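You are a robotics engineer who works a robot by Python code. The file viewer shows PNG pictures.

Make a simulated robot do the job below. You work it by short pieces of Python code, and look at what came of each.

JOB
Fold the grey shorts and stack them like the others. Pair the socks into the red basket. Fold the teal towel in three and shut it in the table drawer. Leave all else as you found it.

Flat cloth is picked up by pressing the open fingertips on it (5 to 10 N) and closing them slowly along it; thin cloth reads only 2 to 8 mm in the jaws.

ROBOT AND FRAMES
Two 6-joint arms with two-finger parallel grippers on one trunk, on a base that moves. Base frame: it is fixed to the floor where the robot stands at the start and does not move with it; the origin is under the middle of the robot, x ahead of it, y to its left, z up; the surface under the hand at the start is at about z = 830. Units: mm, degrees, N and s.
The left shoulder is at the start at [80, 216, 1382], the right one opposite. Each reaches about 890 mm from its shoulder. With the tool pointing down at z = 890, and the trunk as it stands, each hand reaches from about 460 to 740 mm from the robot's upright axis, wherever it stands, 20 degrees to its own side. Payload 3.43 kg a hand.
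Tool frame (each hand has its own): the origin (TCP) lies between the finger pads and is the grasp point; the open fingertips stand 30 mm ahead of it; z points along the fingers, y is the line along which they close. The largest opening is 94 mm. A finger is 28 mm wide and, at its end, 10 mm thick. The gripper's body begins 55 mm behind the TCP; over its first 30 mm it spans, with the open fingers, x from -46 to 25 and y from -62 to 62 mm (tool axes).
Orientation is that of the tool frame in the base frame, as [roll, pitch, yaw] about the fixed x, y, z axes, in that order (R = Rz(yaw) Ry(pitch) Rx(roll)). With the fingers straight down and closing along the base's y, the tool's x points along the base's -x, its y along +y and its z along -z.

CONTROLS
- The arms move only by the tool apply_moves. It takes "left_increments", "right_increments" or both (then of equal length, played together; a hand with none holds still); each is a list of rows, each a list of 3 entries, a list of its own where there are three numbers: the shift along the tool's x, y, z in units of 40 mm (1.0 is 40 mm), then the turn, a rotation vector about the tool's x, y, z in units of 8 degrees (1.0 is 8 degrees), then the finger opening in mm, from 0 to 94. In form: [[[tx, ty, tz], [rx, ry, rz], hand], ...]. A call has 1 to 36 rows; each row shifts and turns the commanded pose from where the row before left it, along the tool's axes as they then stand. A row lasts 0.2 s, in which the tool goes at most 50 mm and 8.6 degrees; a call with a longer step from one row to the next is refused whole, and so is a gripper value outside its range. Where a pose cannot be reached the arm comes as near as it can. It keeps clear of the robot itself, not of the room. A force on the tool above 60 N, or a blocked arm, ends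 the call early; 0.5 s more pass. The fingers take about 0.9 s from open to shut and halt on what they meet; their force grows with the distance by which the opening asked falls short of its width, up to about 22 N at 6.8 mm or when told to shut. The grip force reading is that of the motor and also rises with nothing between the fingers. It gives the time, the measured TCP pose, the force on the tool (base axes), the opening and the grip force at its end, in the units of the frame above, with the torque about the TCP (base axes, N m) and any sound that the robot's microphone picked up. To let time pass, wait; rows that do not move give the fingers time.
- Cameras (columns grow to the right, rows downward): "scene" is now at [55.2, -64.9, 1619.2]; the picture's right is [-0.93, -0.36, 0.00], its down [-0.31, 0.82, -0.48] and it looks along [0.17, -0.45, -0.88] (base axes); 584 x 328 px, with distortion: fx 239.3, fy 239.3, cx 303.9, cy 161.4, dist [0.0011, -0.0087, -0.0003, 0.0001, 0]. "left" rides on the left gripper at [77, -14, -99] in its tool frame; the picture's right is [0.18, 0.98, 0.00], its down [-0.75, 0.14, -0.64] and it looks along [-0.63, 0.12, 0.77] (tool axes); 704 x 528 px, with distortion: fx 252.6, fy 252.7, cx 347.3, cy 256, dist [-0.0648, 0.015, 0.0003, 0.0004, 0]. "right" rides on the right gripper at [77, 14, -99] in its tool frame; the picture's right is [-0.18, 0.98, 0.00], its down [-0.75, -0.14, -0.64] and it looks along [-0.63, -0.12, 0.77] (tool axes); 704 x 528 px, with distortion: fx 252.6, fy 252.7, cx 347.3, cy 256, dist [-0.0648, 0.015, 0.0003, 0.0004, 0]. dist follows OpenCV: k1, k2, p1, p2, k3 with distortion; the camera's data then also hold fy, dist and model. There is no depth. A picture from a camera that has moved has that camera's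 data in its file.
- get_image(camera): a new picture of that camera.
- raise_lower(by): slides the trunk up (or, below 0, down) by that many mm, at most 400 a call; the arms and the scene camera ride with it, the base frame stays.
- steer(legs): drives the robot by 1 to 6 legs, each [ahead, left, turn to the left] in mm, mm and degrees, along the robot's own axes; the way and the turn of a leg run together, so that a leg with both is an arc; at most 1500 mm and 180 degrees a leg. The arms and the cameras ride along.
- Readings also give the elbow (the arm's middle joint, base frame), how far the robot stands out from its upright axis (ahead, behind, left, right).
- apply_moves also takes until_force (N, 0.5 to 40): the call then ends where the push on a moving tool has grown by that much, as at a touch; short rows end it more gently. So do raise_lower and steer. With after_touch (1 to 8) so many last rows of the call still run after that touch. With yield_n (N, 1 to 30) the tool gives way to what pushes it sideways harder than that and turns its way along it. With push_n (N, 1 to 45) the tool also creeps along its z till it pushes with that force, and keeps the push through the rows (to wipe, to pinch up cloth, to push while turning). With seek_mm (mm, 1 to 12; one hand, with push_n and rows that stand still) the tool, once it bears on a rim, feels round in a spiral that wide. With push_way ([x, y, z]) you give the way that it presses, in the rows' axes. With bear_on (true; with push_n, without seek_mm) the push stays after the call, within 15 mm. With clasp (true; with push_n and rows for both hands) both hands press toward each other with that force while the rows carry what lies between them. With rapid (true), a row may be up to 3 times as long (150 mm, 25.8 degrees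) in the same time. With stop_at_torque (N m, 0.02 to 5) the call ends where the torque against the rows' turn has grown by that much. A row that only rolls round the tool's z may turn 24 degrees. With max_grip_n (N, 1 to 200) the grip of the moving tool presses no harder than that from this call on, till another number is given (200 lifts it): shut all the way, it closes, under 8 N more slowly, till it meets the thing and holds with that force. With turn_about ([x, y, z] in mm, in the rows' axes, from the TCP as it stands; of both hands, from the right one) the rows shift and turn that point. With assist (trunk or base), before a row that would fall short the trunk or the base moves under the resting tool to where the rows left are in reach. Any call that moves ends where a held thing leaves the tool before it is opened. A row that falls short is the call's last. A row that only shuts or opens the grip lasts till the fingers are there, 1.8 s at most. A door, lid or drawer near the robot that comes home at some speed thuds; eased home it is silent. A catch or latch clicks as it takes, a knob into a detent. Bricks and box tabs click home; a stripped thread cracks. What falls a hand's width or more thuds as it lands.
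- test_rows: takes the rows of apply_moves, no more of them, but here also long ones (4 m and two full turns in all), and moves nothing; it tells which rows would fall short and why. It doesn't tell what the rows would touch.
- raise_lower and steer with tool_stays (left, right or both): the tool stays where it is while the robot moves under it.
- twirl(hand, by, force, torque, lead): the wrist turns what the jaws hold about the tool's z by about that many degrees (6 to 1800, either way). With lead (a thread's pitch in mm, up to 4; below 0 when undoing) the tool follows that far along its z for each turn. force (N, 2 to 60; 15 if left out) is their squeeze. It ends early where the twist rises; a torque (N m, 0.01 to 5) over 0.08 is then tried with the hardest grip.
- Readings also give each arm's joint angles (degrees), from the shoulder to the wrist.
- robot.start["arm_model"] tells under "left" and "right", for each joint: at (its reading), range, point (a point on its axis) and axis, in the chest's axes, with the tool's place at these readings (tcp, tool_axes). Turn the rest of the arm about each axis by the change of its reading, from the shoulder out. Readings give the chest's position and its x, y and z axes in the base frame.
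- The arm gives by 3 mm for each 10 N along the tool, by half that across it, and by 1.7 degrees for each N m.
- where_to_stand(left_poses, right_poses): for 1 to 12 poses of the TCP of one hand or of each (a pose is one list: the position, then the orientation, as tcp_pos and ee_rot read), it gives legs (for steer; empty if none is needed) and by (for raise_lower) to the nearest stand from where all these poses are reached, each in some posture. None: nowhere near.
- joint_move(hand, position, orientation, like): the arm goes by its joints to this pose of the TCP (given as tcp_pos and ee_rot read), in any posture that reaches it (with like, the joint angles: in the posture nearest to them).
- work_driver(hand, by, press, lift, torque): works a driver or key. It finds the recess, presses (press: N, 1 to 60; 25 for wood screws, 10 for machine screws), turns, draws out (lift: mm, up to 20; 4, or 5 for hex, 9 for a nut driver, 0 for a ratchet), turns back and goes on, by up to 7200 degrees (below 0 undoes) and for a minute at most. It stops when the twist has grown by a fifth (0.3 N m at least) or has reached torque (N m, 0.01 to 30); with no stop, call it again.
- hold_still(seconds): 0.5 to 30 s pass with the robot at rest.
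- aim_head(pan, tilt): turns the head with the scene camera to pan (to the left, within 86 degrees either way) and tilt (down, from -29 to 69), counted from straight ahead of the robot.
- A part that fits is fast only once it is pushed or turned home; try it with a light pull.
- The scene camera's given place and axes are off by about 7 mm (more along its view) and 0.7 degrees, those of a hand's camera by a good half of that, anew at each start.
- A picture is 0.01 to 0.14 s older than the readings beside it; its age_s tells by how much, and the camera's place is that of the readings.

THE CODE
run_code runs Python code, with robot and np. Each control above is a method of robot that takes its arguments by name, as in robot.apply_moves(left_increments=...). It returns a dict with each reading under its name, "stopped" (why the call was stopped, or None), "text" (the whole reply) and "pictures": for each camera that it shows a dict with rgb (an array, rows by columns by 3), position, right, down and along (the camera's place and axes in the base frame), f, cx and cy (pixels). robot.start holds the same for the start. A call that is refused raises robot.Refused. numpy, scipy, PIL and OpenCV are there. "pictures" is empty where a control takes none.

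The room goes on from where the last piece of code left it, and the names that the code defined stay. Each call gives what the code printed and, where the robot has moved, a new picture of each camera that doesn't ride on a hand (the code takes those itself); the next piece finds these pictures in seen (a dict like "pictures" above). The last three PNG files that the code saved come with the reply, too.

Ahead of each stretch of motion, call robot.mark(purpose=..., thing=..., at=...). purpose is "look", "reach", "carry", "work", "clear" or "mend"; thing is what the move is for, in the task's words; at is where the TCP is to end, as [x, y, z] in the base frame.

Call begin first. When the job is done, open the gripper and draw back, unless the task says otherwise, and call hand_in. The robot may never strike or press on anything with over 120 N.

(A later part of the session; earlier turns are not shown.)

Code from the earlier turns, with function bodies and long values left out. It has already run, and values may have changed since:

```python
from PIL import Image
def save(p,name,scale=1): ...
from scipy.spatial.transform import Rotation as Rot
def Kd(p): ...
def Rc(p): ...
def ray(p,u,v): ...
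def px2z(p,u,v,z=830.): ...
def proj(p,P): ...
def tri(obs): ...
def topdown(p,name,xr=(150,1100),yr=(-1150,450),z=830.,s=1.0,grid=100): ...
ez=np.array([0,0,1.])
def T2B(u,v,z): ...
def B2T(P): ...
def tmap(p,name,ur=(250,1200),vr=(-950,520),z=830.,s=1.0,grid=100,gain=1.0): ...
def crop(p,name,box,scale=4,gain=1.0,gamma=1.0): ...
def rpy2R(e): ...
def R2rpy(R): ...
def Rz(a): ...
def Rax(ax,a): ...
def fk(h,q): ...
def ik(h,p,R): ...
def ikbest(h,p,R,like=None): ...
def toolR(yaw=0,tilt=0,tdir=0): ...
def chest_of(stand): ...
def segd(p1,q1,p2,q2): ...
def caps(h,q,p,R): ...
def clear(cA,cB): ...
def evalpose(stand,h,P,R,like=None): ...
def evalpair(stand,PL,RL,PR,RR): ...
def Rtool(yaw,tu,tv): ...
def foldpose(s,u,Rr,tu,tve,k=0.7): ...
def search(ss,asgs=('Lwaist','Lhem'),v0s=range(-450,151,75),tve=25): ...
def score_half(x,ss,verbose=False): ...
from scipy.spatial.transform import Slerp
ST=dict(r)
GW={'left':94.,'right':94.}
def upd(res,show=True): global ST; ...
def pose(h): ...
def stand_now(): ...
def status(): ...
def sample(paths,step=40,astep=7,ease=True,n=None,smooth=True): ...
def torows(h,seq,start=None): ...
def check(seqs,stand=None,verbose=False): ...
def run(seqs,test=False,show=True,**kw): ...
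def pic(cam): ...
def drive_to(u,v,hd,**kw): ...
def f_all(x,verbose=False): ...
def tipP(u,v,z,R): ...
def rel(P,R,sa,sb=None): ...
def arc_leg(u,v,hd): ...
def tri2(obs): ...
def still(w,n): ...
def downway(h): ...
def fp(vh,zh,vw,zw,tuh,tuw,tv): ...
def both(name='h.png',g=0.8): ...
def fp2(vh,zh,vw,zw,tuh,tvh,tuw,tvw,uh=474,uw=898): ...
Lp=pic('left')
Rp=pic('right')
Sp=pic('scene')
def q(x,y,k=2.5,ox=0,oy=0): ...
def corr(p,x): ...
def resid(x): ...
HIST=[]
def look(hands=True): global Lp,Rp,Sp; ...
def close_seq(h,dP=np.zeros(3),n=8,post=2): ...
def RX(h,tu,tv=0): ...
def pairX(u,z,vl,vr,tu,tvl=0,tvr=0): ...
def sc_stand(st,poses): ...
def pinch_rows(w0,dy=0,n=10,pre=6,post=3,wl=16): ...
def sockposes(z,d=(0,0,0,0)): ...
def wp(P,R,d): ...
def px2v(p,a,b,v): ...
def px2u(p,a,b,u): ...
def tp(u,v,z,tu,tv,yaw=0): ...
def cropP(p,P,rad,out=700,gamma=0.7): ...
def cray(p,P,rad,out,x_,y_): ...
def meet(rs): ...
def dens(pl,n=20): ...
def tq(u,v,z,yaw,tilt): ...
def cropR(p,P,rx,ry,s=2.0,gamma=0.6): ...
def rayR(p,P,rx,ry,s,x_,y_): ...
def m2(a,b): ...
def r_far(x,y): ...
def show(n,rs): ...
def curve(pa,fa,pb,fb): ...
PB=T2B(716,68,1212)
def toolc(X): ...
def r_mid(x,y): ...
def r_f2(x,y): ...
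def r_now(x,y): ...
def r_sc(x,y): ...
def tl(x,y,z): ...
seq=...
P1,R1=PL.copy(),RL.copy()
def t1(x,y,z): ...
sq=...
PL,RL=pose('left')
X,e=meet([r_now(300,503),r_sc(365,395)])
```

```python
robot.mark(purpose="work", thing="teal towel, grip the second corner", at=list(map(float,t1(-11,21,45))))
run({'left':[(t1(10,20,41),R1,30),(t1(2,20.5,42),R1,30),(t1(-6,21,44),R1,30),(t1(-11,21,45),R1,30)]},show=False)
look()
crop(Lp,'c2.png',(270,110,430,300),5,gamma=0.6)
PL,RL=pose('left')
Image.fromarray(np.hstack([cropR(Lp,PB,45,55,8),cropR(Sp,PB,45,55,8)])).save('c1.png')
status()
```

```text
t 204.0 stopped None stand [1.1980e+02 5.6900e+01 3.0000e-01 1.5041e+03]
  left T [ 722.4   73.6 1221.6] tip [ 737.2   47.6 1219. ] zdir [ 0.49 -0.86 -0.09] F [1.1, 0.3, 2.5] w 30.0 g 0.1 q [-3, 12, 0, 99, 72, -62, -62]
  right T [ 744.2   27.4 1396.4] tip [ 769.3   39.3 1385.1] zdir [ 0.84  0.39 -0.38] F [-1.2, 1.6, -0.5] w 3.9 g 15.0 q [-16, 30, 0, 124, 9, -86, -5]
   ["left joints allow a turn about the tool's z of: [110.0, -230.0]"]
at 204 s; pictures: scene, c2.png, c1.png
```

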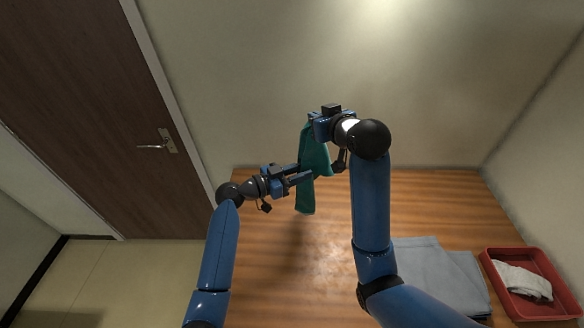

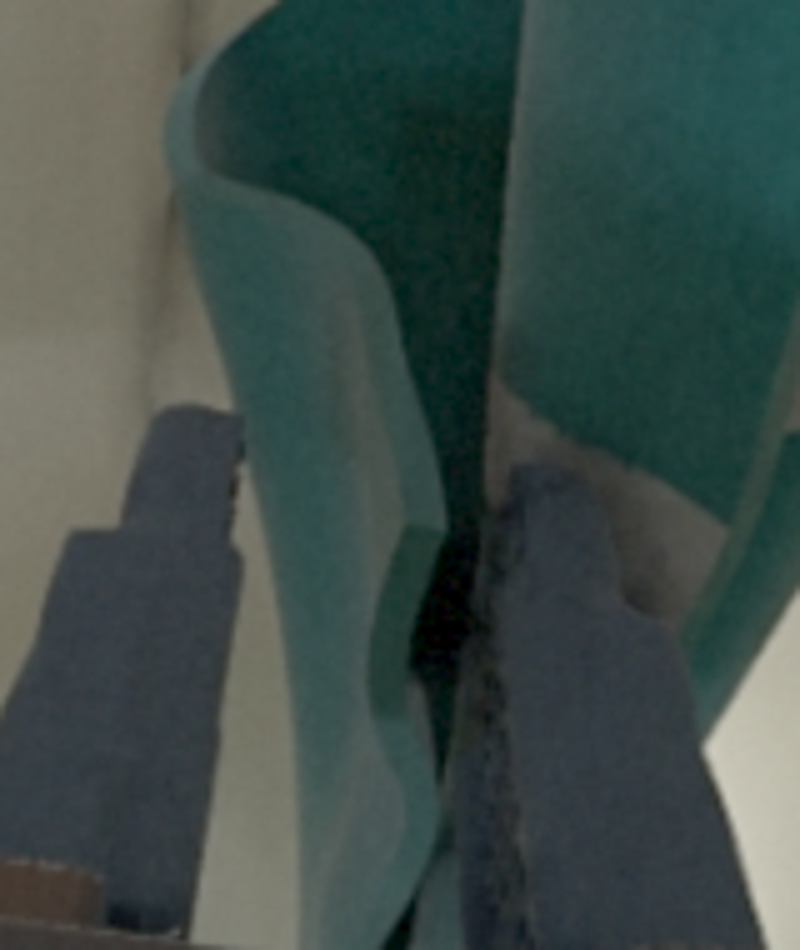

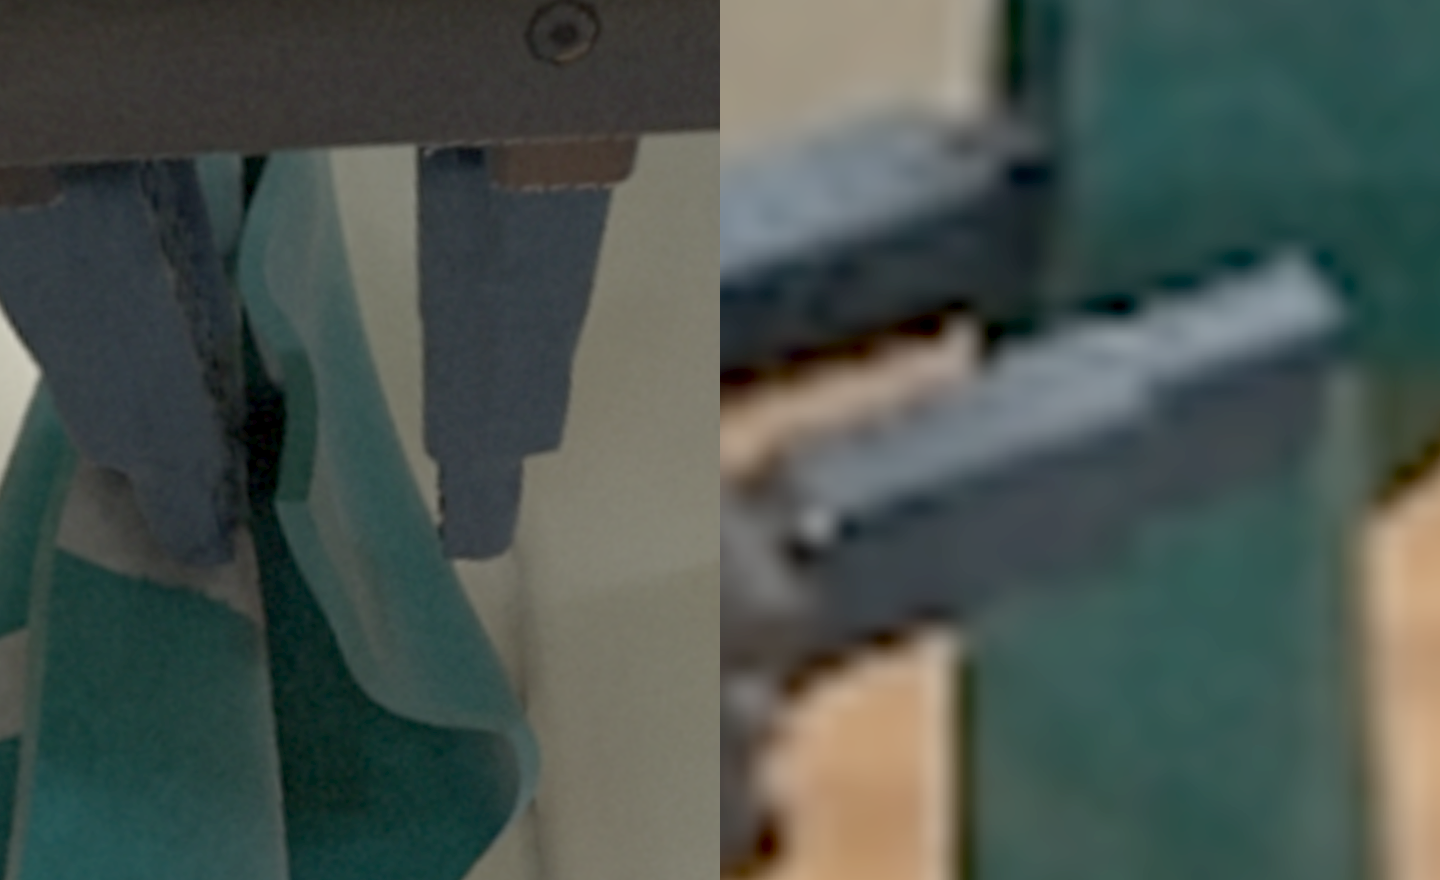

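```python
run({'left':[(t1(-11,22,49),R1,20),(t1(-11,23,53),R1,20),(t1(-11,23,53),R1,0)]})
GW['left']=0
look(); both(g=0.6); crop(Lp,'c2.png',(270,110,430,300),5,gamma=0.6)
```

```text
t 205.5 stopped None stand [1.1960e+02 5.6900e+01 3.0000e-01 1.5041e+03]
  left T [ 728.5   67.9 1222.2] tip [ 743.3   42.  1219.6] zdir [ 0.49 -0.87 -0.09] F [1.2, 1.1, 3.5] w 7.0 g 21.9 q [-4, 14, 0, 98, 71, -61, -62]
  right T [ 744.1   27.4 1396.4] tip [ 769.2   39.2 1385.1] zdir [ 0.84  0.39 -0.38] F [-1.2, 1.6, -0.6] w 3.9 g 15.8 q [-16, 30, 0, 124, 9, -86, -5]
   ["left joints allow a turn about the tool's z of: [110.0, -230.0]"]
at 207 s; pictures: scene, h.png, c2.png
```

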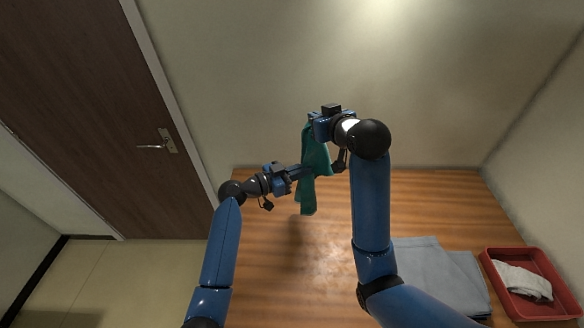

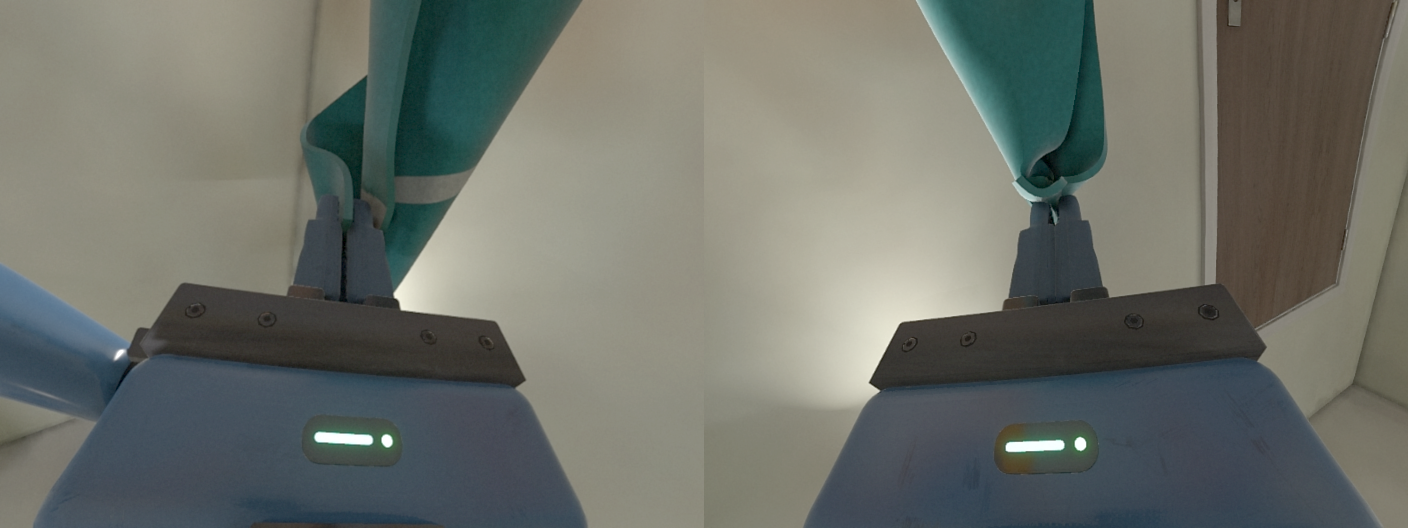

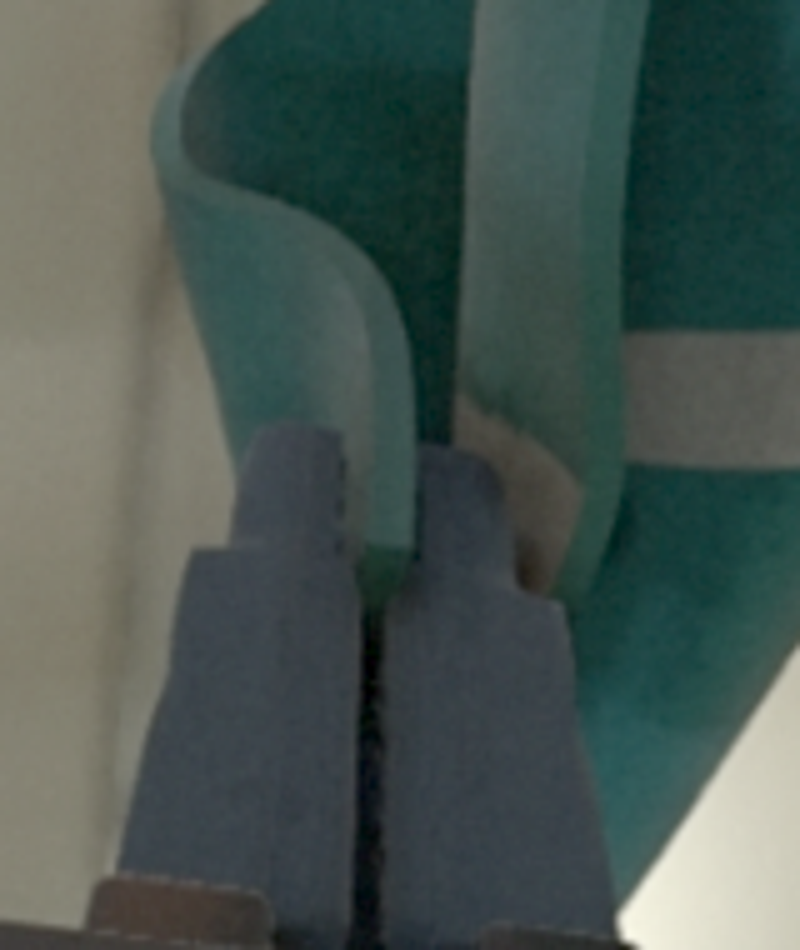

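```python
def slerpR(Ra,Rb,f): return Slerp([0,1],Rot.from_matrix([Ra,Rb]))(f).as_matrix()
PL,RL=pose('left'); PR,RR=pose('right')
RLf=Rtool(-90,65,-12)
def RRf(f): return toolR(25-10*f,68,25-10*f)@Rz(168*f)
Lw=[(725,100,1238,0.2),(728,125,1265,0.45),(738,142,1295,0.75),(750,148,1315,1.0)]
Rw=[(768,25,1378,0.25),(766,6,1362,0.5),(765,-12,1346,0.75),(765,-20,1335,1.0)]
wl=[];wr=[]
for (a,b) in zip(Lw,Rw):
    R_=slerpR(RL,RLf,a[3]); wl.append((tipP(*a[:3],R_),R_,0)); R_=RRf(b[3]); wr.append((tipP(*b[:3],R_),R_,0))
    print(np.linalg.norm(np.array(a[:3])-b[:3]).round())
sq=sample({'left':wl,'right':wr},step=20,astep=7.5)
w=check(sq,verbose=True); run(sq,test=True)
```

```text
165.0
158.0
164.0
170.0
0 {'left': 48, 'right': 23} 93 [-3, 13, 0, 99, 70, -62, -62] [-15, 29, 0, 124, 9, -86, -1]
1 {'left': 45, 'right': 23} 92 [-2, 12, 0, 102, 68, -63, -61] [-15, 29, 0, 124, 8, -85, 5]
2 {'left': 43, 'right': 23} 91 [-1, 11, 0, 104, 66, -65, -61] [-15, 29, 0, 124, 8, -85, 12]
3 {'left': 40, 'right': 22} 90 [0, 11, 0, 107, 63, -66, -60] [-15, 28, 0, 125, 8, -85, 19]
4 {'left': 38, 'right': 22} 89 [0, 10, 0, 109, 61, -68, -60] [-15, 28, 0, 125, 7, -85, 27]
5 {'left': 36, 'right': 22} 89 [1, 10, 0, 111, 59, -69, -59] [-15, 28, 0, 125, 7, -85, 34]
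6 {'left': 34, 'right': 22} 90 [1, 10, 0, 113, 56, -70, -59] [-15, 28, 0, 125, 7, -85, 41]
7 {'left': 32, 'right': 22} 90 [1, 11, 0, 115, 52, -71, -58] [-15, 27, 0, 125, 6, -84, 48]
8 {'left': 30, 'right': 21} 91 [1, 11, 0, 117, 49, -72, -58] [-15, 26, 0, 126, 6, -84, 56]
9 {'left': 28, 'right': 21} 92 [0, 11, 0, 119, 46, -73, -58] [-14, 26, 0, 126, 6, -84, 63]
10 {'left': 27, 'right': 21} 92 [0, 12, 0, 120, 42, -74, -58] [-14, 25, 0, 126, 6, -83, 70]
11 {'left': 25, 'right': 21} 93 [-1, 12, 0, 122, 39, -76, -58] [-14, 25, 0, 126, 6, -83, 77]
12 {'left': 24, 'right': 21} 93 [-2, 12, 0, 123, 35, -77, -58] [-14, 24, 0, 126, 6, -83, 84]
13 {'left': 22, 'right': 21} 93 [-3, 13, 0, 125, 31, -78, -59] [-13, 24, 0, 126, 5, -82, 92]
14 {'left': 21, 'right': 20} 94 [-4, 14, 0, 126, 26, -79, -59] [-13, 23, 0, 127, 5, -82, 99]
15 {'left': 20, 'right': 20} 94 [-6, 14, 0, 127, 22, -80, -60] [-13, 23, 0, 127, 5, -81, 106]
16 {'left': 19, 'right': 20} 94 [-7, 15, 0, 128, 18, -81, -61] [-13, 22, 0, 127, 5, -81, 113]
17 {'left': 19, 'right': 20} 94 [-8, 15, 0, 128, 13, -82, -62] [-13, 22, 0, 127, 5, -81, 120]
18 {'left': 18, 'right': 20} 93 [-10, 16, 0, 129, 9, -82, -64] [-12, 22, 0, 127, 4, -81, 128]
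19 {'left': 18, 'right': 20} 92 [-11, 16, 0, 129, 5, -82, -65] [-12, 21, 0, 127, 4, -80, 135]
20 {'left': 18, 'right': 20} 91 [-13, 17, 0, 129, 2, -82, -66] [-12, 21, 0, 127, 3, -80, 142]
21 {'left': 18, 'right': 20} 90 [-14, 17, 0, 129, -2, -82, -67] [-13, 21, 0, 127, 3, -79, 150]
22 {'left': 18, 'right': 15} 89 [-16, 17, 0, 129, -6, -82, -69] [-13, 20, 0, 127, 3, -79, 157]
23 {'left': 19, 'right': 8} 86 [-17, 18, 0, 128, -9, -81, -70] [-13, 20, 0, 127, 2, -79, 164]
24 {'left': 19, 'right': 5} 83 [-17, 18, 0, 128, -11, -81, -70] [-13, 20, 0, 127, 2, -79, 167]
rows 25 joint margin 5 clearance 83 max joint step 7
every row is in reach
at 210 s; pictures: scene
```

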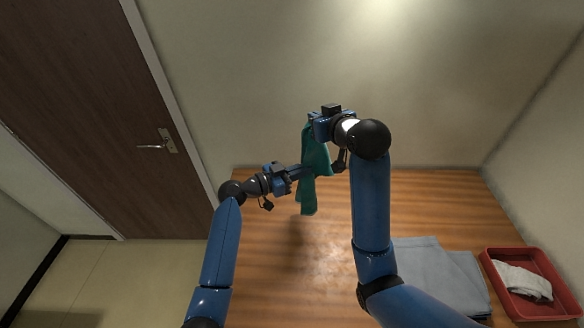

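```python
def RRf(f): return toolR(25-10*f,68,25-10*f)@Rz(158*f)
wr=[(tipP(*b[:3],RRf(b[3])),RRf(b[3]),0) for b in Rw]
sq=sample({'left':wl,'right':wr},step=20,astep=7.5)
robot.mark(purpose="work", thing="teal towel, spread it by two corners", at=list(map(float,wl[-1][0])))
w=check(sq); run(sq)
look(); both(g=0.6); crop(Sp,'s1.png',(200,70,420,270),5,gamma=0.7)
```

```text
rows 24 joint margin 15 clearance 86 max joint step 7
t 215.2 stopped None stand [1.1960e+02 5.6900e+01 3.0000e-01 1.5041e+03]
  left T [ 722.   150.  1327.5] tip [ 749.1  147.6 1315. ] zdir [ 0.91 -0.08 -0.42] F [3.1, 0.5, -1.5] w 6.7 g 22.0 q [-18, 18, 0, 128, -11, -81, -70]
  right T [ 738.7  -26.6 1346.3] tip [ 765.6  -19.5 1335.1] zdir [ 0.9   0.24 -0.37] F [-0.7, 2.5, -0.4] w 3.6 g 14.7 q [-13, 20, 0, 127, 2, -79, 157]
   ["left joints allow a turn about the tool's z of: [100.0, -240.0]", "right joints allow a turn about the tool's z of: [10.0, -330.0]"]
at 217 s; pictures: scene, h.png, s1.png
```

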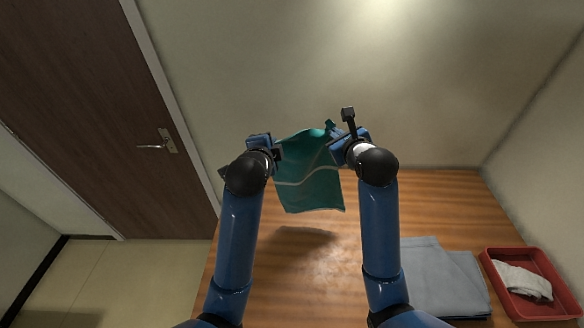

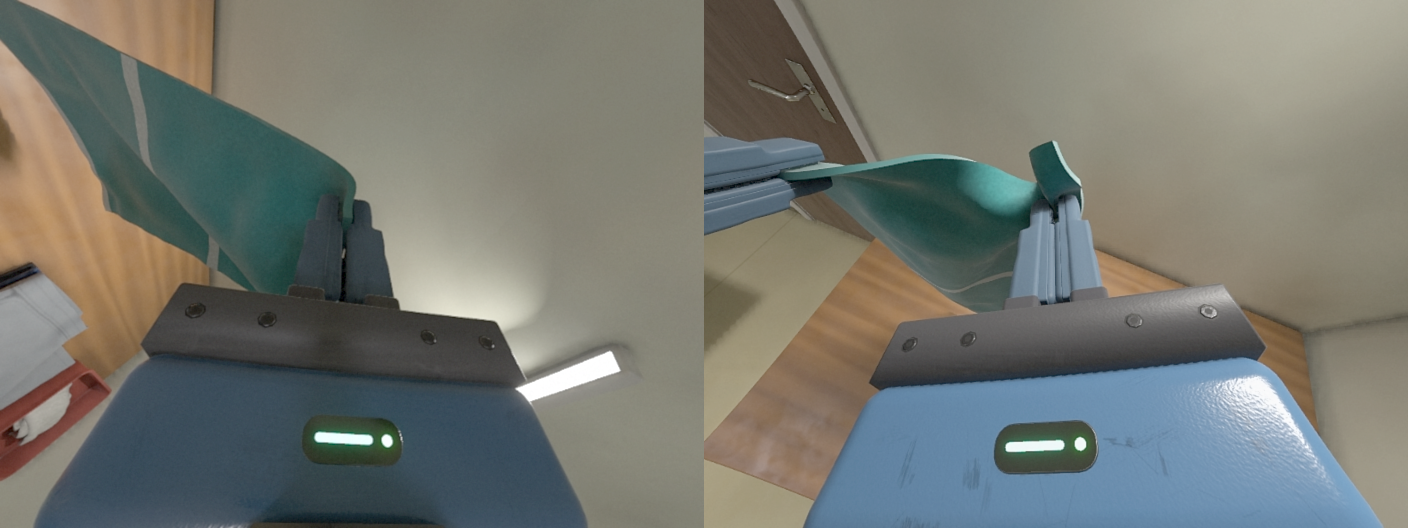

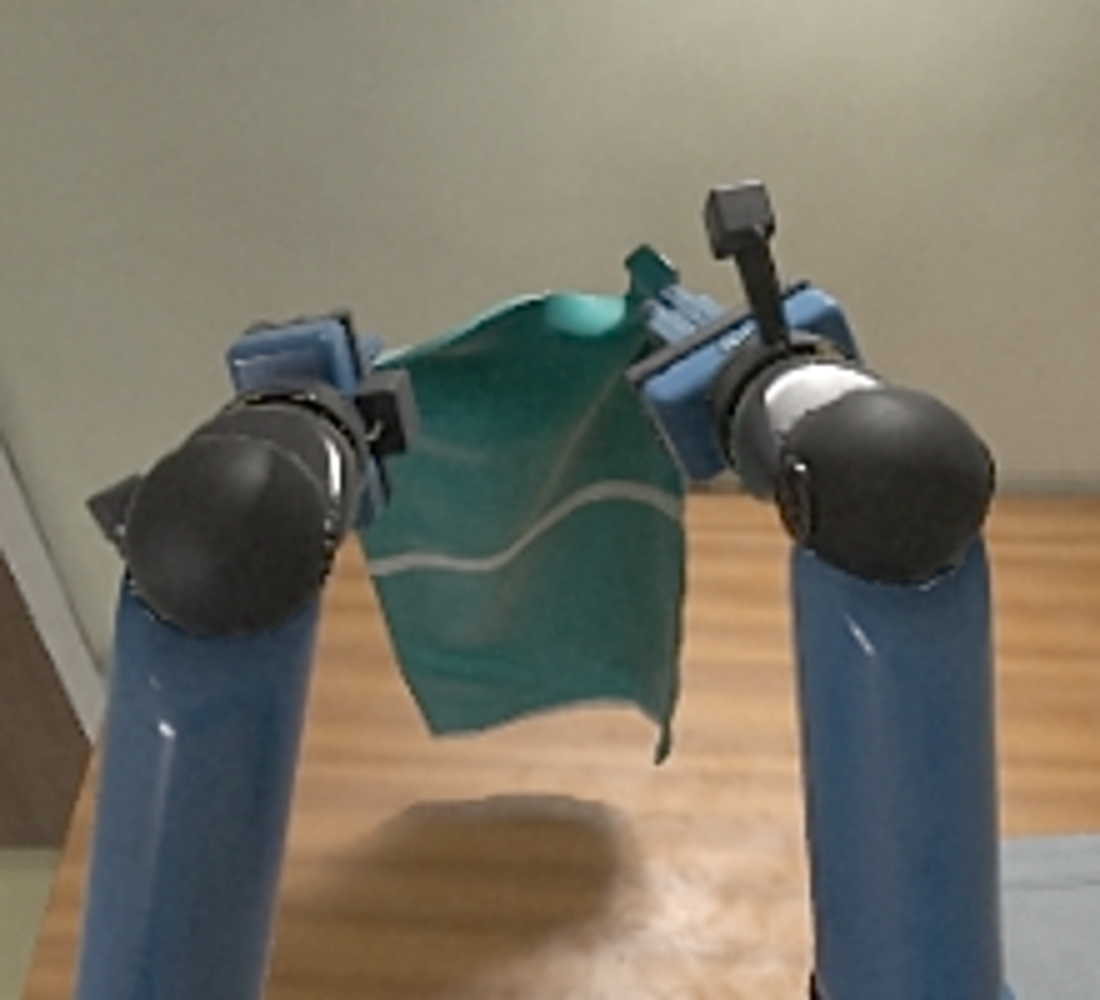

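```python
def rs(x,y): a,b=q(x,y,5,200,70); return np.array(Sp['position'],float),ray(Sp,a,b)
def rl(x,y): return np.array(Lp['position'],float),ray(Lp,x,y)
def rr(x,y): return np.array(Rp['position'],float),ray(Rp,x,y)
show('bottom right',[rs(660,762),rl(105,211)])
show('stripe left',[rs(372,570),rl(127,57)])
show('stripe right',[rs(682,510),rl(213,269)])
show('A tip',[rs(648,246),rr(1053-704,141)])
print('top edge'); 
db=dens([(380,362),(430,345),(480,318),(530,297),(580,294),(625,300)])
for p_ in [(800,172),(850,167),(900,160),(940,155),(980,164),(1010,176),(1032,186)]:
    X,e=min((meet([rr(p_[0]-704,p_[1]),rs(*b)]) for b in db),key=lambda t:t[1]); print('  ',B2T(X).round(),round(e,1))
print('bottom edge')
db=dens([(435,735),(480,733),(520,715),(570,702),(620,701),(655,720),(663,745),(660,762)])
for p_ in [(0,38),(30,70),(60,112),(85,150),(100,178),(105,211)]:
    X,e=min((meet([rl(*p_),rs(*b)]) for b in db),key=lambda t:t[1]); print('  ',B2T(X).round(),round(e,1))
print('bottom left if at z 900/920',B2T(px2z(Sp,*q(435,735,5,200,70),900)).round(),B2T(px2z(Sp,*q(435,735,5,200,70),920)).round())
crop(HIST[5][2],'c1.png',(450,100,704,528),3,gamma=0.7); crop(HIST[8][2],'c2.png',(480,60,704,528),3,gamma=0.7)
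```

```text
bottom right [732.8 -50.3 993.4] 34.0
stripe left [ 755.2  159.2 1127.4] 1.7
stripe right [ 774.6  -44.6 1179.3] 5.9
A tip [ 784.    -7.5 1371.2] 0.1
top edge
   [ 698.   34. 1404.] 0.0
   [ 711.   36. 1394.] 0.0
   [ 733.   41. 1377.] 0.0
   [ 802.   79. 1310.] 0.0
   [ 775.   30. 1345.] 0.0
   [ 781.   13. 1339.] 0.1
   [ 793.    2. 1327.] 1.4
bottom edge
   [774.  89. 903.] 0.1
   [781.  67. 910.] 0.0
   [787.  28. 924.] 0.1
   [796. -24. 921.] 3.0
   [767. -21. 982.] 12.7
   [ 730.  -15. 1045.] 16.7
bottom left if at z 900/920 [773. 127. 900.] [760. 126. 920.]
at 217 s; pictures: c1.png, c2.png
```

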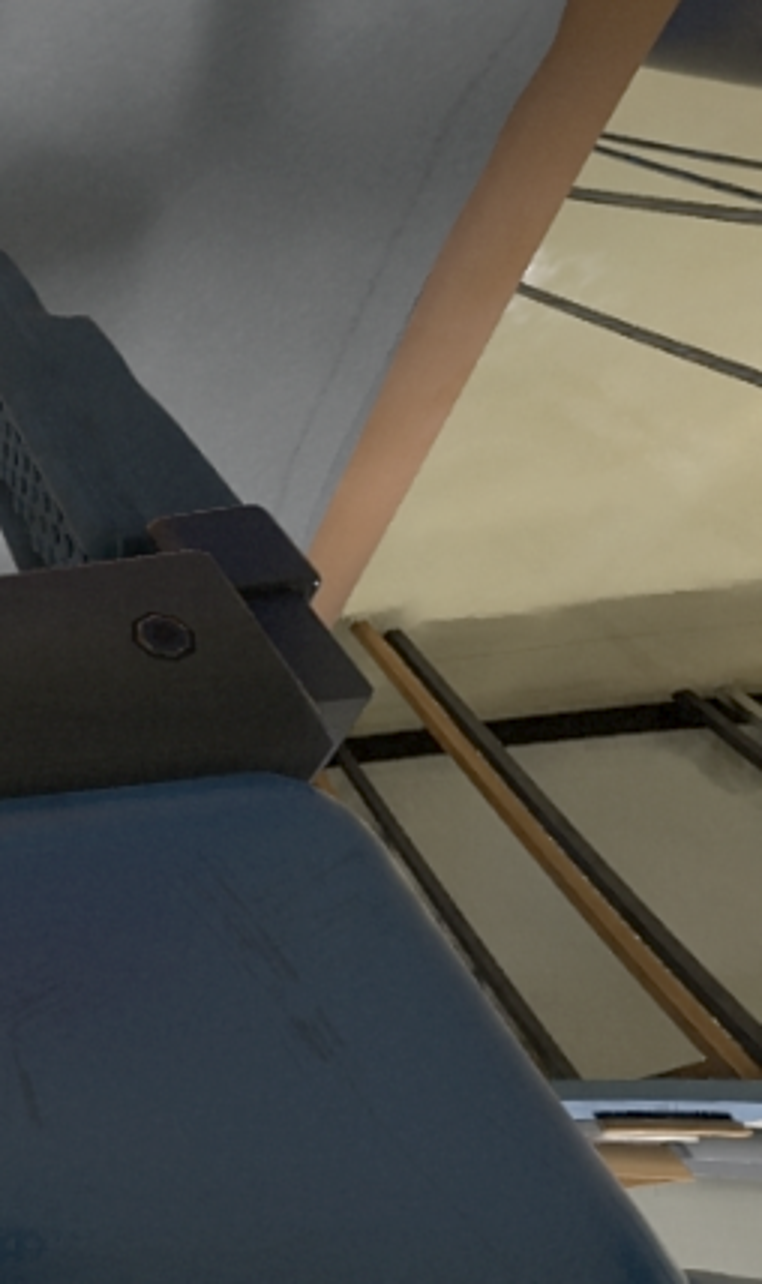

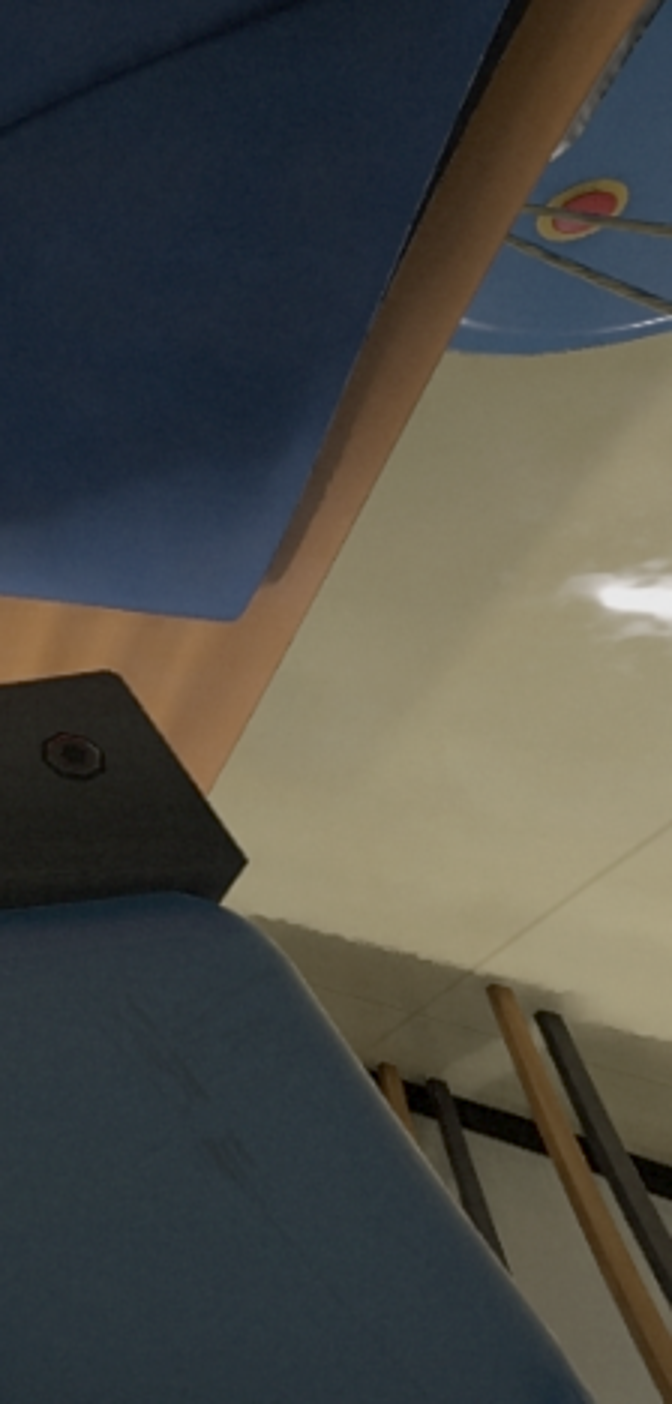

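```python
VC=55
def hold2(u,z,lean,half=94,roll=150,dzr=0):
    RLh=Rtool(-90,lean,-10); RRh=toolR(12,lean,12)@Rz(roll)
    return tipP(u,VC+half,z,RLh),RLh,tipP(u+8,VC-half,z+dzr,RRh),RRh
path=[(355,1290,65),(352,1175,60),(440,1160,58),(540,1085,55),(640,1005,55),(690,965,55),(640,950,55),(590,905,55),(550,862,52)]
for u0 in (-140,-165,-190):
  for zc in (1400,1450,1504):
    out=[]
    for p_ in path:
        m,cc,ql,qr=evalpair((u0,57,0,zc),*hold2(*p_)); out.append((round(m),round(cc)))
    print(u0,zc,out)
for p_ in path: print(p_,[None if x is None else x.round().astype(int).tolist() for x in evalpair((-165,57,0,1450),*hold2(*p_))[2:]])
```

```text
-140 1400 [(-7, 73), (-2, 31), (13, 64), (23, 90), (26, 103), (29, 103), (27, 103), (26, 98), (25, 81)]
-140 1450 [(-6, 43), (3, 24), (17, 52), (23, 80), (27, 103), (20, 103), (29, 103), (27, 103), (25, 89)]
-140 1504 [(-2, 27), (9, 23), (20, 46), (24, 74), (29, 103), (-99, -99), (21, 103), (27, 103), (26, 103)]
-165 1400 [(-3, 84), (2, 41), (18, 73), (24, 102), (27, 103), (22, 103), (28, 103), (27, 103), (26, 96)]
-165 1450 [(-2, 55), (6, 32), (21, 60), (24, 92), (28, 103), (-99, -99), (30, 103), (29, 103), (27, 103)]
-165 1504 [(2, 37), (12, 30), (21, 52), (24, 86), (30, 103), (-99, -99), (-99, -99), (5, 103), (3, 103)]
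-190 1400 [(1, 94), (6, 51), (22, 83), (24, 103), (28, 103), (-99, -99), (30, 103), (29, 103), (27, 103)]
-190 1450 [(2, 66), (10, 40), (22, 69), (25, 103), (30, 103), (-99, -99), (10, 103), (26, 103), (28, 103)]
-190 1504 [(6, 46), (16, 36), (22, 59), (25, 99), (11, 103), (-99, -99), (-99, -99), (-99, -99), (-99, -99)]
(355, 1290, 65) [[-25, 11, 0, 149, -19, -96, -72], [-17, 12, 0, 149, -5, -95, 152]]
(352, 1175, 60) [[-24, -4, 0, 141, -16, -78, -66], [-17, -4, 0, 141, -5, -77, 154]]
(440, 1160, 58) [[-17, 7, 0, 125, -10, -75, -70], [-13, 8, 0, 124, -1, -75, 151]]
(540, 1085, 55) [[-13, 17, 0, 98, -6, -60, -71], [-10, 18, 0, 97, 2, -60, 148]]
(640, 1005, 55) [[-11, 32, 0, 60, -5, -37, -72], [-8, 34, 0, 58, 5, -36, 144]]
(690, 965, 55) [None, None]
(640, 950, 55) [[-11, 34, 0, 46, -7, -25, -69], [-8, 37, 0, 42, 7, -24, 141]]
(590, 905, 55) [[-12, 26, 0, 53, -10, -23, -66], [-9, 27, 0, 50, 6, -23, 143]]
(550, 862, 52) [[-12, 21, 0, 53, -10, -22, -65], [-10, 23, 0, 51, 4, -22, 145]]
at 217 s; pictures: none, as the robot has not moved
```

```python
a=hold2(355,1276,62)
robot.mark(purpose="carry", thing="teal towel, bring its free end to the table's front edge", at=list(map(float,a[0]-104*ez)))
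upd(robot.steer(legs=[arc_leg(-160,57,0)]),False)
a0=hold2(410,1300,64,half=92,roll=154)
sq=sample({'left':[(a0[0],a0[1],0),(a[0],a[1],0)],'right':[(a0[2],a0[3],0),(a[2],a[3],0)]},step=16,astep=5)
w=check(sq)
if w[0]>0 and w[1]>5 and not ST['stopped']:
    run(sq,show=False)
    upd(robot.aim_head(pan=0,tilt=52),False)
status()
look(); both(g=0.6); crop(Sp,'s1.png',(170,40,450,300),4,gamma=0.7)
```

```text
rows 11 joint margin -0 clearance 32 max joint step 2
t 219.8 stopped None stand [-1.478e+02  5.710e+01 -1.000e-01  1.504e+03]
  left T [ 454.4  146.7 1324.7] tip [ 481.5  144.1 1312.1] zdir [ 0.9  -0.09 -0.42] F [3.2, -0.1, -0.5] w 6.7 g 22.4 q [-18, 18, 0, 128, -11, -81, -70]
  right T [ 470.2  -30.2 1343.3] tip [ 497.   -23.3 1331.9] zdir [ 0.9   0.23 -0.38] F [-0.7, 2.2, -0.8] w 3.6 g 15.3 q [-13, 20, 0, 127, 2, -79, 157]
at 222 s; pictures: scene, h.png, s1.png
```

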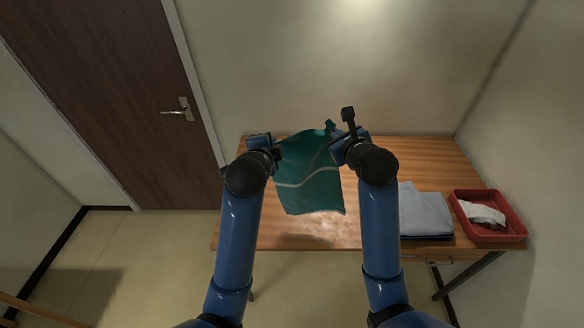

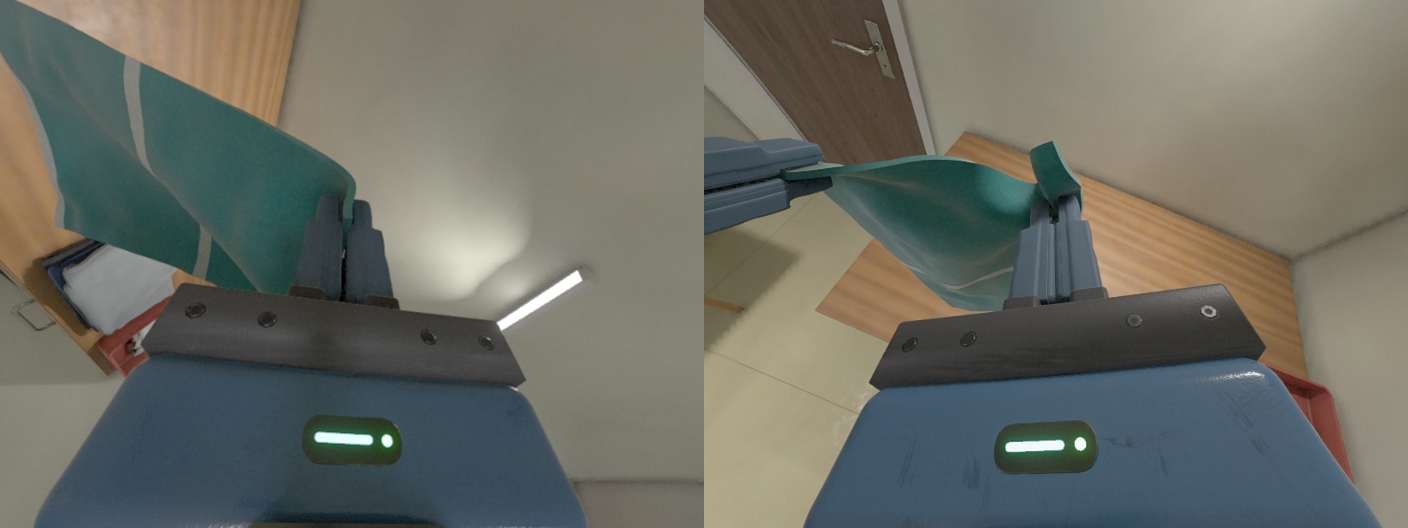

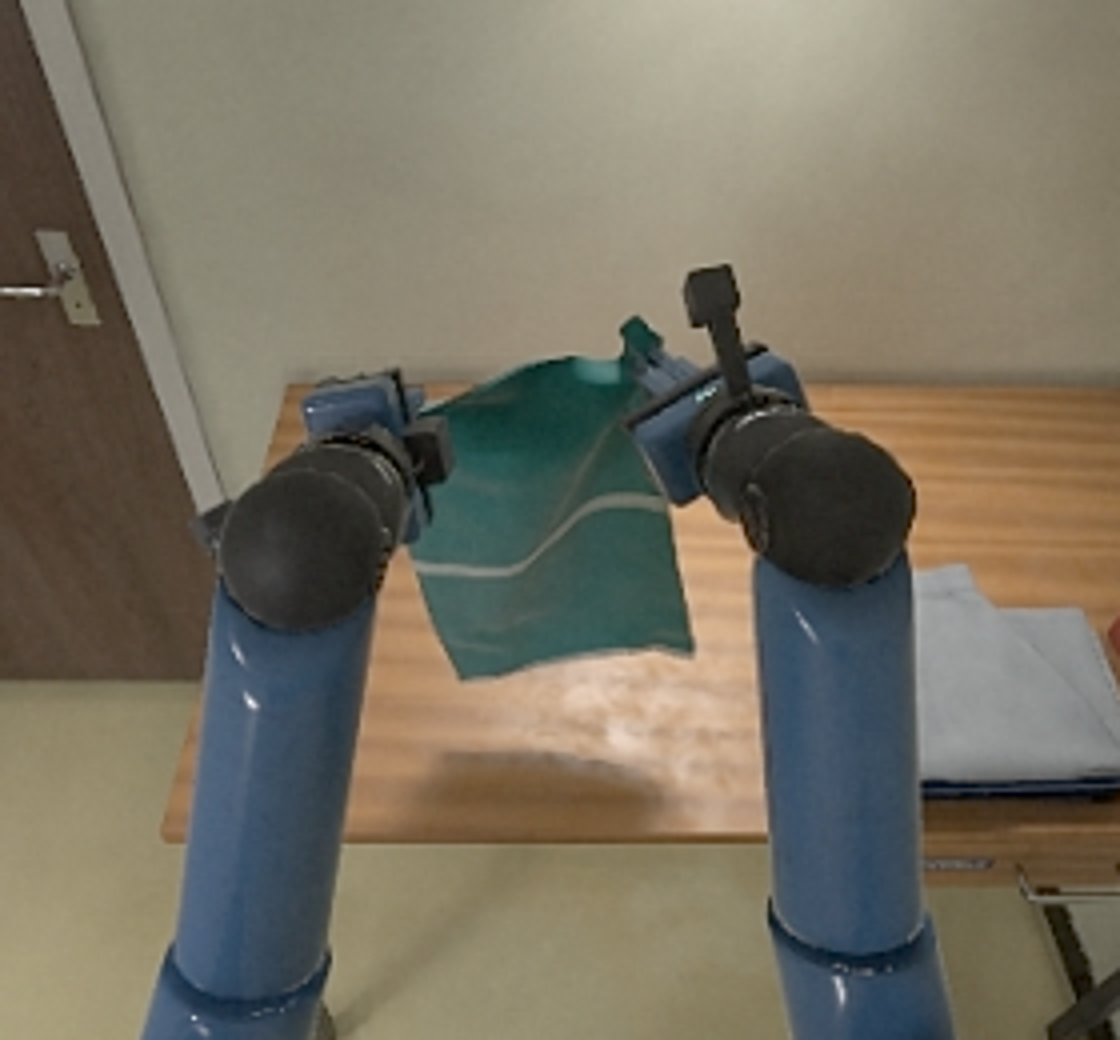

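```python
def rs4(x,y,k=4,ox=170,oy=40): a_,b_=q(x,y,k,ox,oy); return np.array(Sp['position'],float),ray(Sp,a_,b_)
show('bottom right',[rs4(694,656),rl(62,229)]); show('stripe left',[rs4(416,567),rl(132,59)]); show('stripe right',[rs4(668,503),rl(200,277)])
for lean in (62,56,50):
    print(lean,evalpair(stand_now(),*hold2(358,1268,lean))[:2])
a=hold2(358,1268,56); a0=hold2(415,1298,61,half=92,roll=154)
sq=sample({'left':[(a0[0],a0[1],0),(a[0],a[1],0)],'right':[(a0[2],a0[3],0),(a[2],a[3],0)]},step=16,astep=5)
w=check(sq)
if w[0]>0 and w[1]>5:
    run(sq,show=False)
    upd(robot.aim_head(pan=0,tilt=54),False)
status()
look(); both(g=0.6); crop(Sp,'s1.png',(170,60,450,320),4,gamma=0.7)
```

```text
bottom right [ 454.1  -76.6 1021.2] 21.9
stripe left [ 480.8  157.1 1137.1] 3.2
stripe right [ 493.6  -48.4 1190.1] 10.9
62 (np.float64(1.085958559611072), np.float64(31.178407051666767))
56 (np.float64(1.1103019084923176), np.float64(41.287979390297295))
50 (np.float64(1.991101485818774), np.float64(54.30006668794903))
rows 11 joint margin 1 clearance 41 max joint step 2
t 229.4 stopped None stand [-1.543e+02  5.710e+01 -1.000e-01  1.504e+03]
  left T [ 328.1  151.4 1286.8] tip [ 353.1  148.6 1270.4] zdir [ 0.83 -0.09 -0.55] F [2.4, -1.0, 0.1] w 6.7 g 21.8 q [-24, 4, 0, 146, -14, -94, -70]
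  right T [ 336.2  -44.1 1287. ] tip [ 360.5  -38.9 1270.3] zdir [ 0.81  0.17 -0.56] F [1.3, 3.8, 0.1] w 3.6 g 15.3 q [-18, 4, 0, 145, -5, -94, 153]
at 230 s; pictures: scene, h.png, s1.png
```

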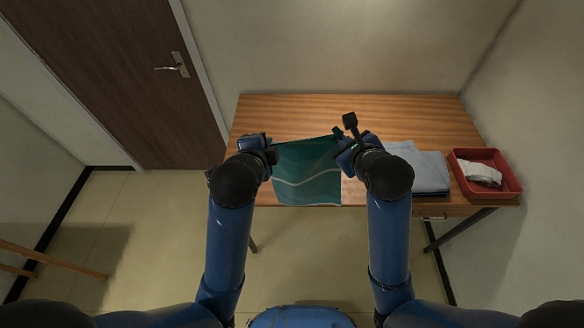

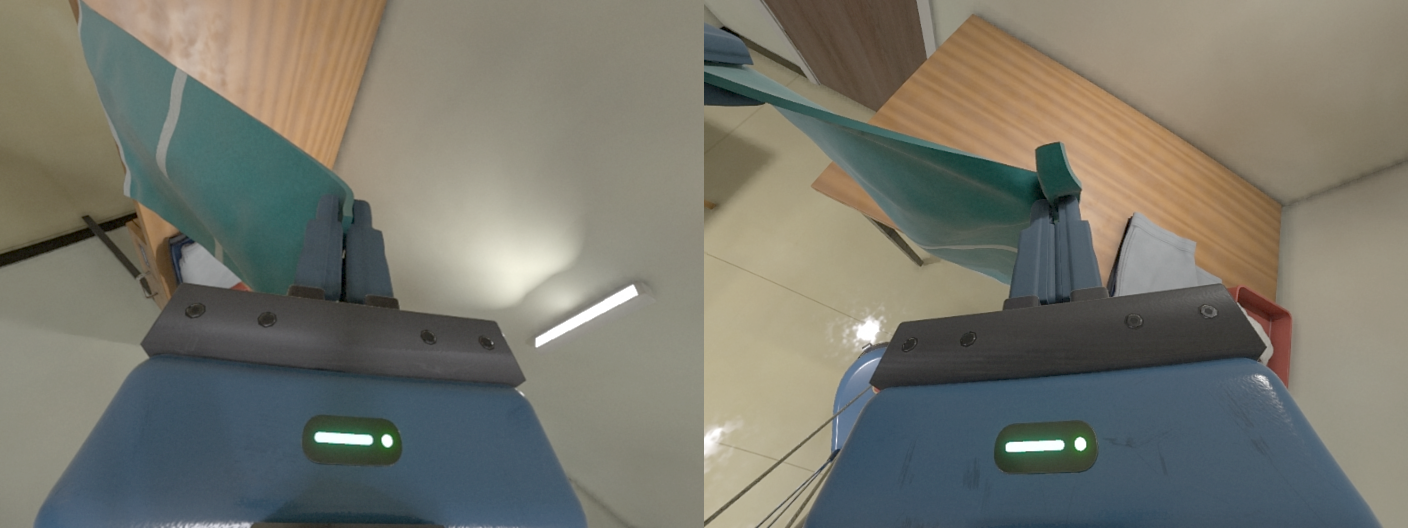

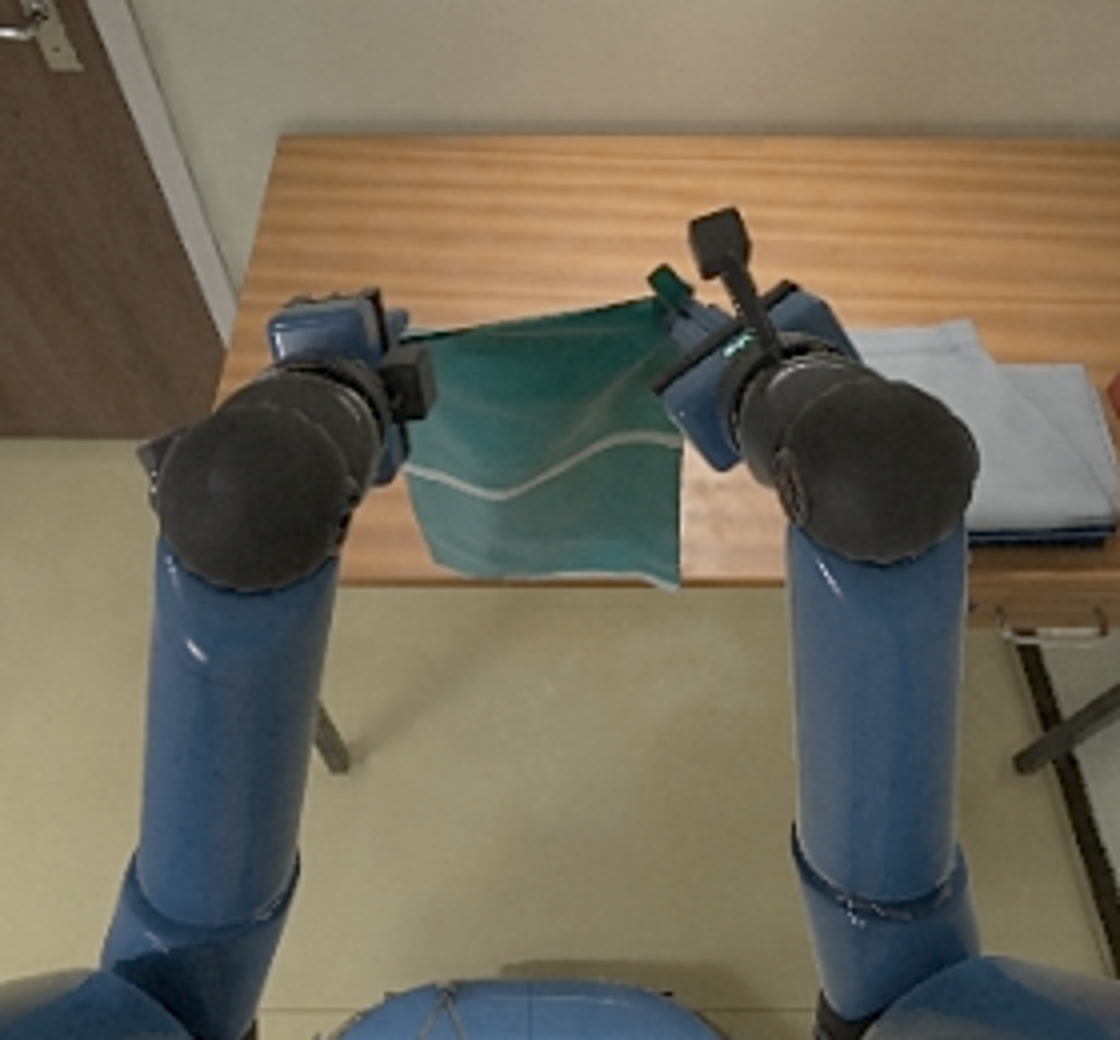

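```python
look()
crop(Sp,'s1.png',(250,150,370,230),9,gamma=0.7); crop(Lp,'c1.png',(40,0,300,300),3,gamma=0.7)
def rs4(x,y,k=4,ox=170,oy=60): a_,b_=q(x,y,k,ox,oy); return np.array(Sp['position'],float),ray(Sp,a_,b_)
show('bottom right',[rs4(679,589),rl(127,196)]); show('stripe left',[rs4(407,467),rl(181,72)]); show('stripe right',[rs4(681,441),rl(218,257)])
for z in (830,845,860,880): print(z,B2T(px2z(Sp,*q(436,565,4,170,60),z)).round(),B2T(px2z(Sp,*q(679,589,4,170,60),z)).round(),B2T(px2z(Sp,*q(560,575,4,170,60),z)).round(),B2T(px2z(Lp,127,196,z)).round(),B2T(px2z(Lp,80,25,z)).round())
```

```text
bottom right [361.3 -82.5 890.9] 2.9
stripe left [ 369.3  159.9 1084.7] 2.2
stripe right [ 383.7  -58.3 1103.5] 1.4
830 [413. 159. 830.] [387. -92. 830.] [402.  30. 830.] [ 382. -130.  830.] [392. 122. 830.]
845 [406. 157. 845.] [380. -89. 845.] [395.  30. 845.] [ 378. -119.  845.] [387. 126. 845.]
860 [398. 155. 860.] [373. -87. 860.] [388.  31. 860.] [ 373. -107.  860.] [382. 129. 860.]
880 [388. 153. 880.] [363. -83. 880.] [378.  32. 880.] [367. -92. 880.] [376. 134. 880.]
at 230 s; pictures: s1.png, c1.png
```

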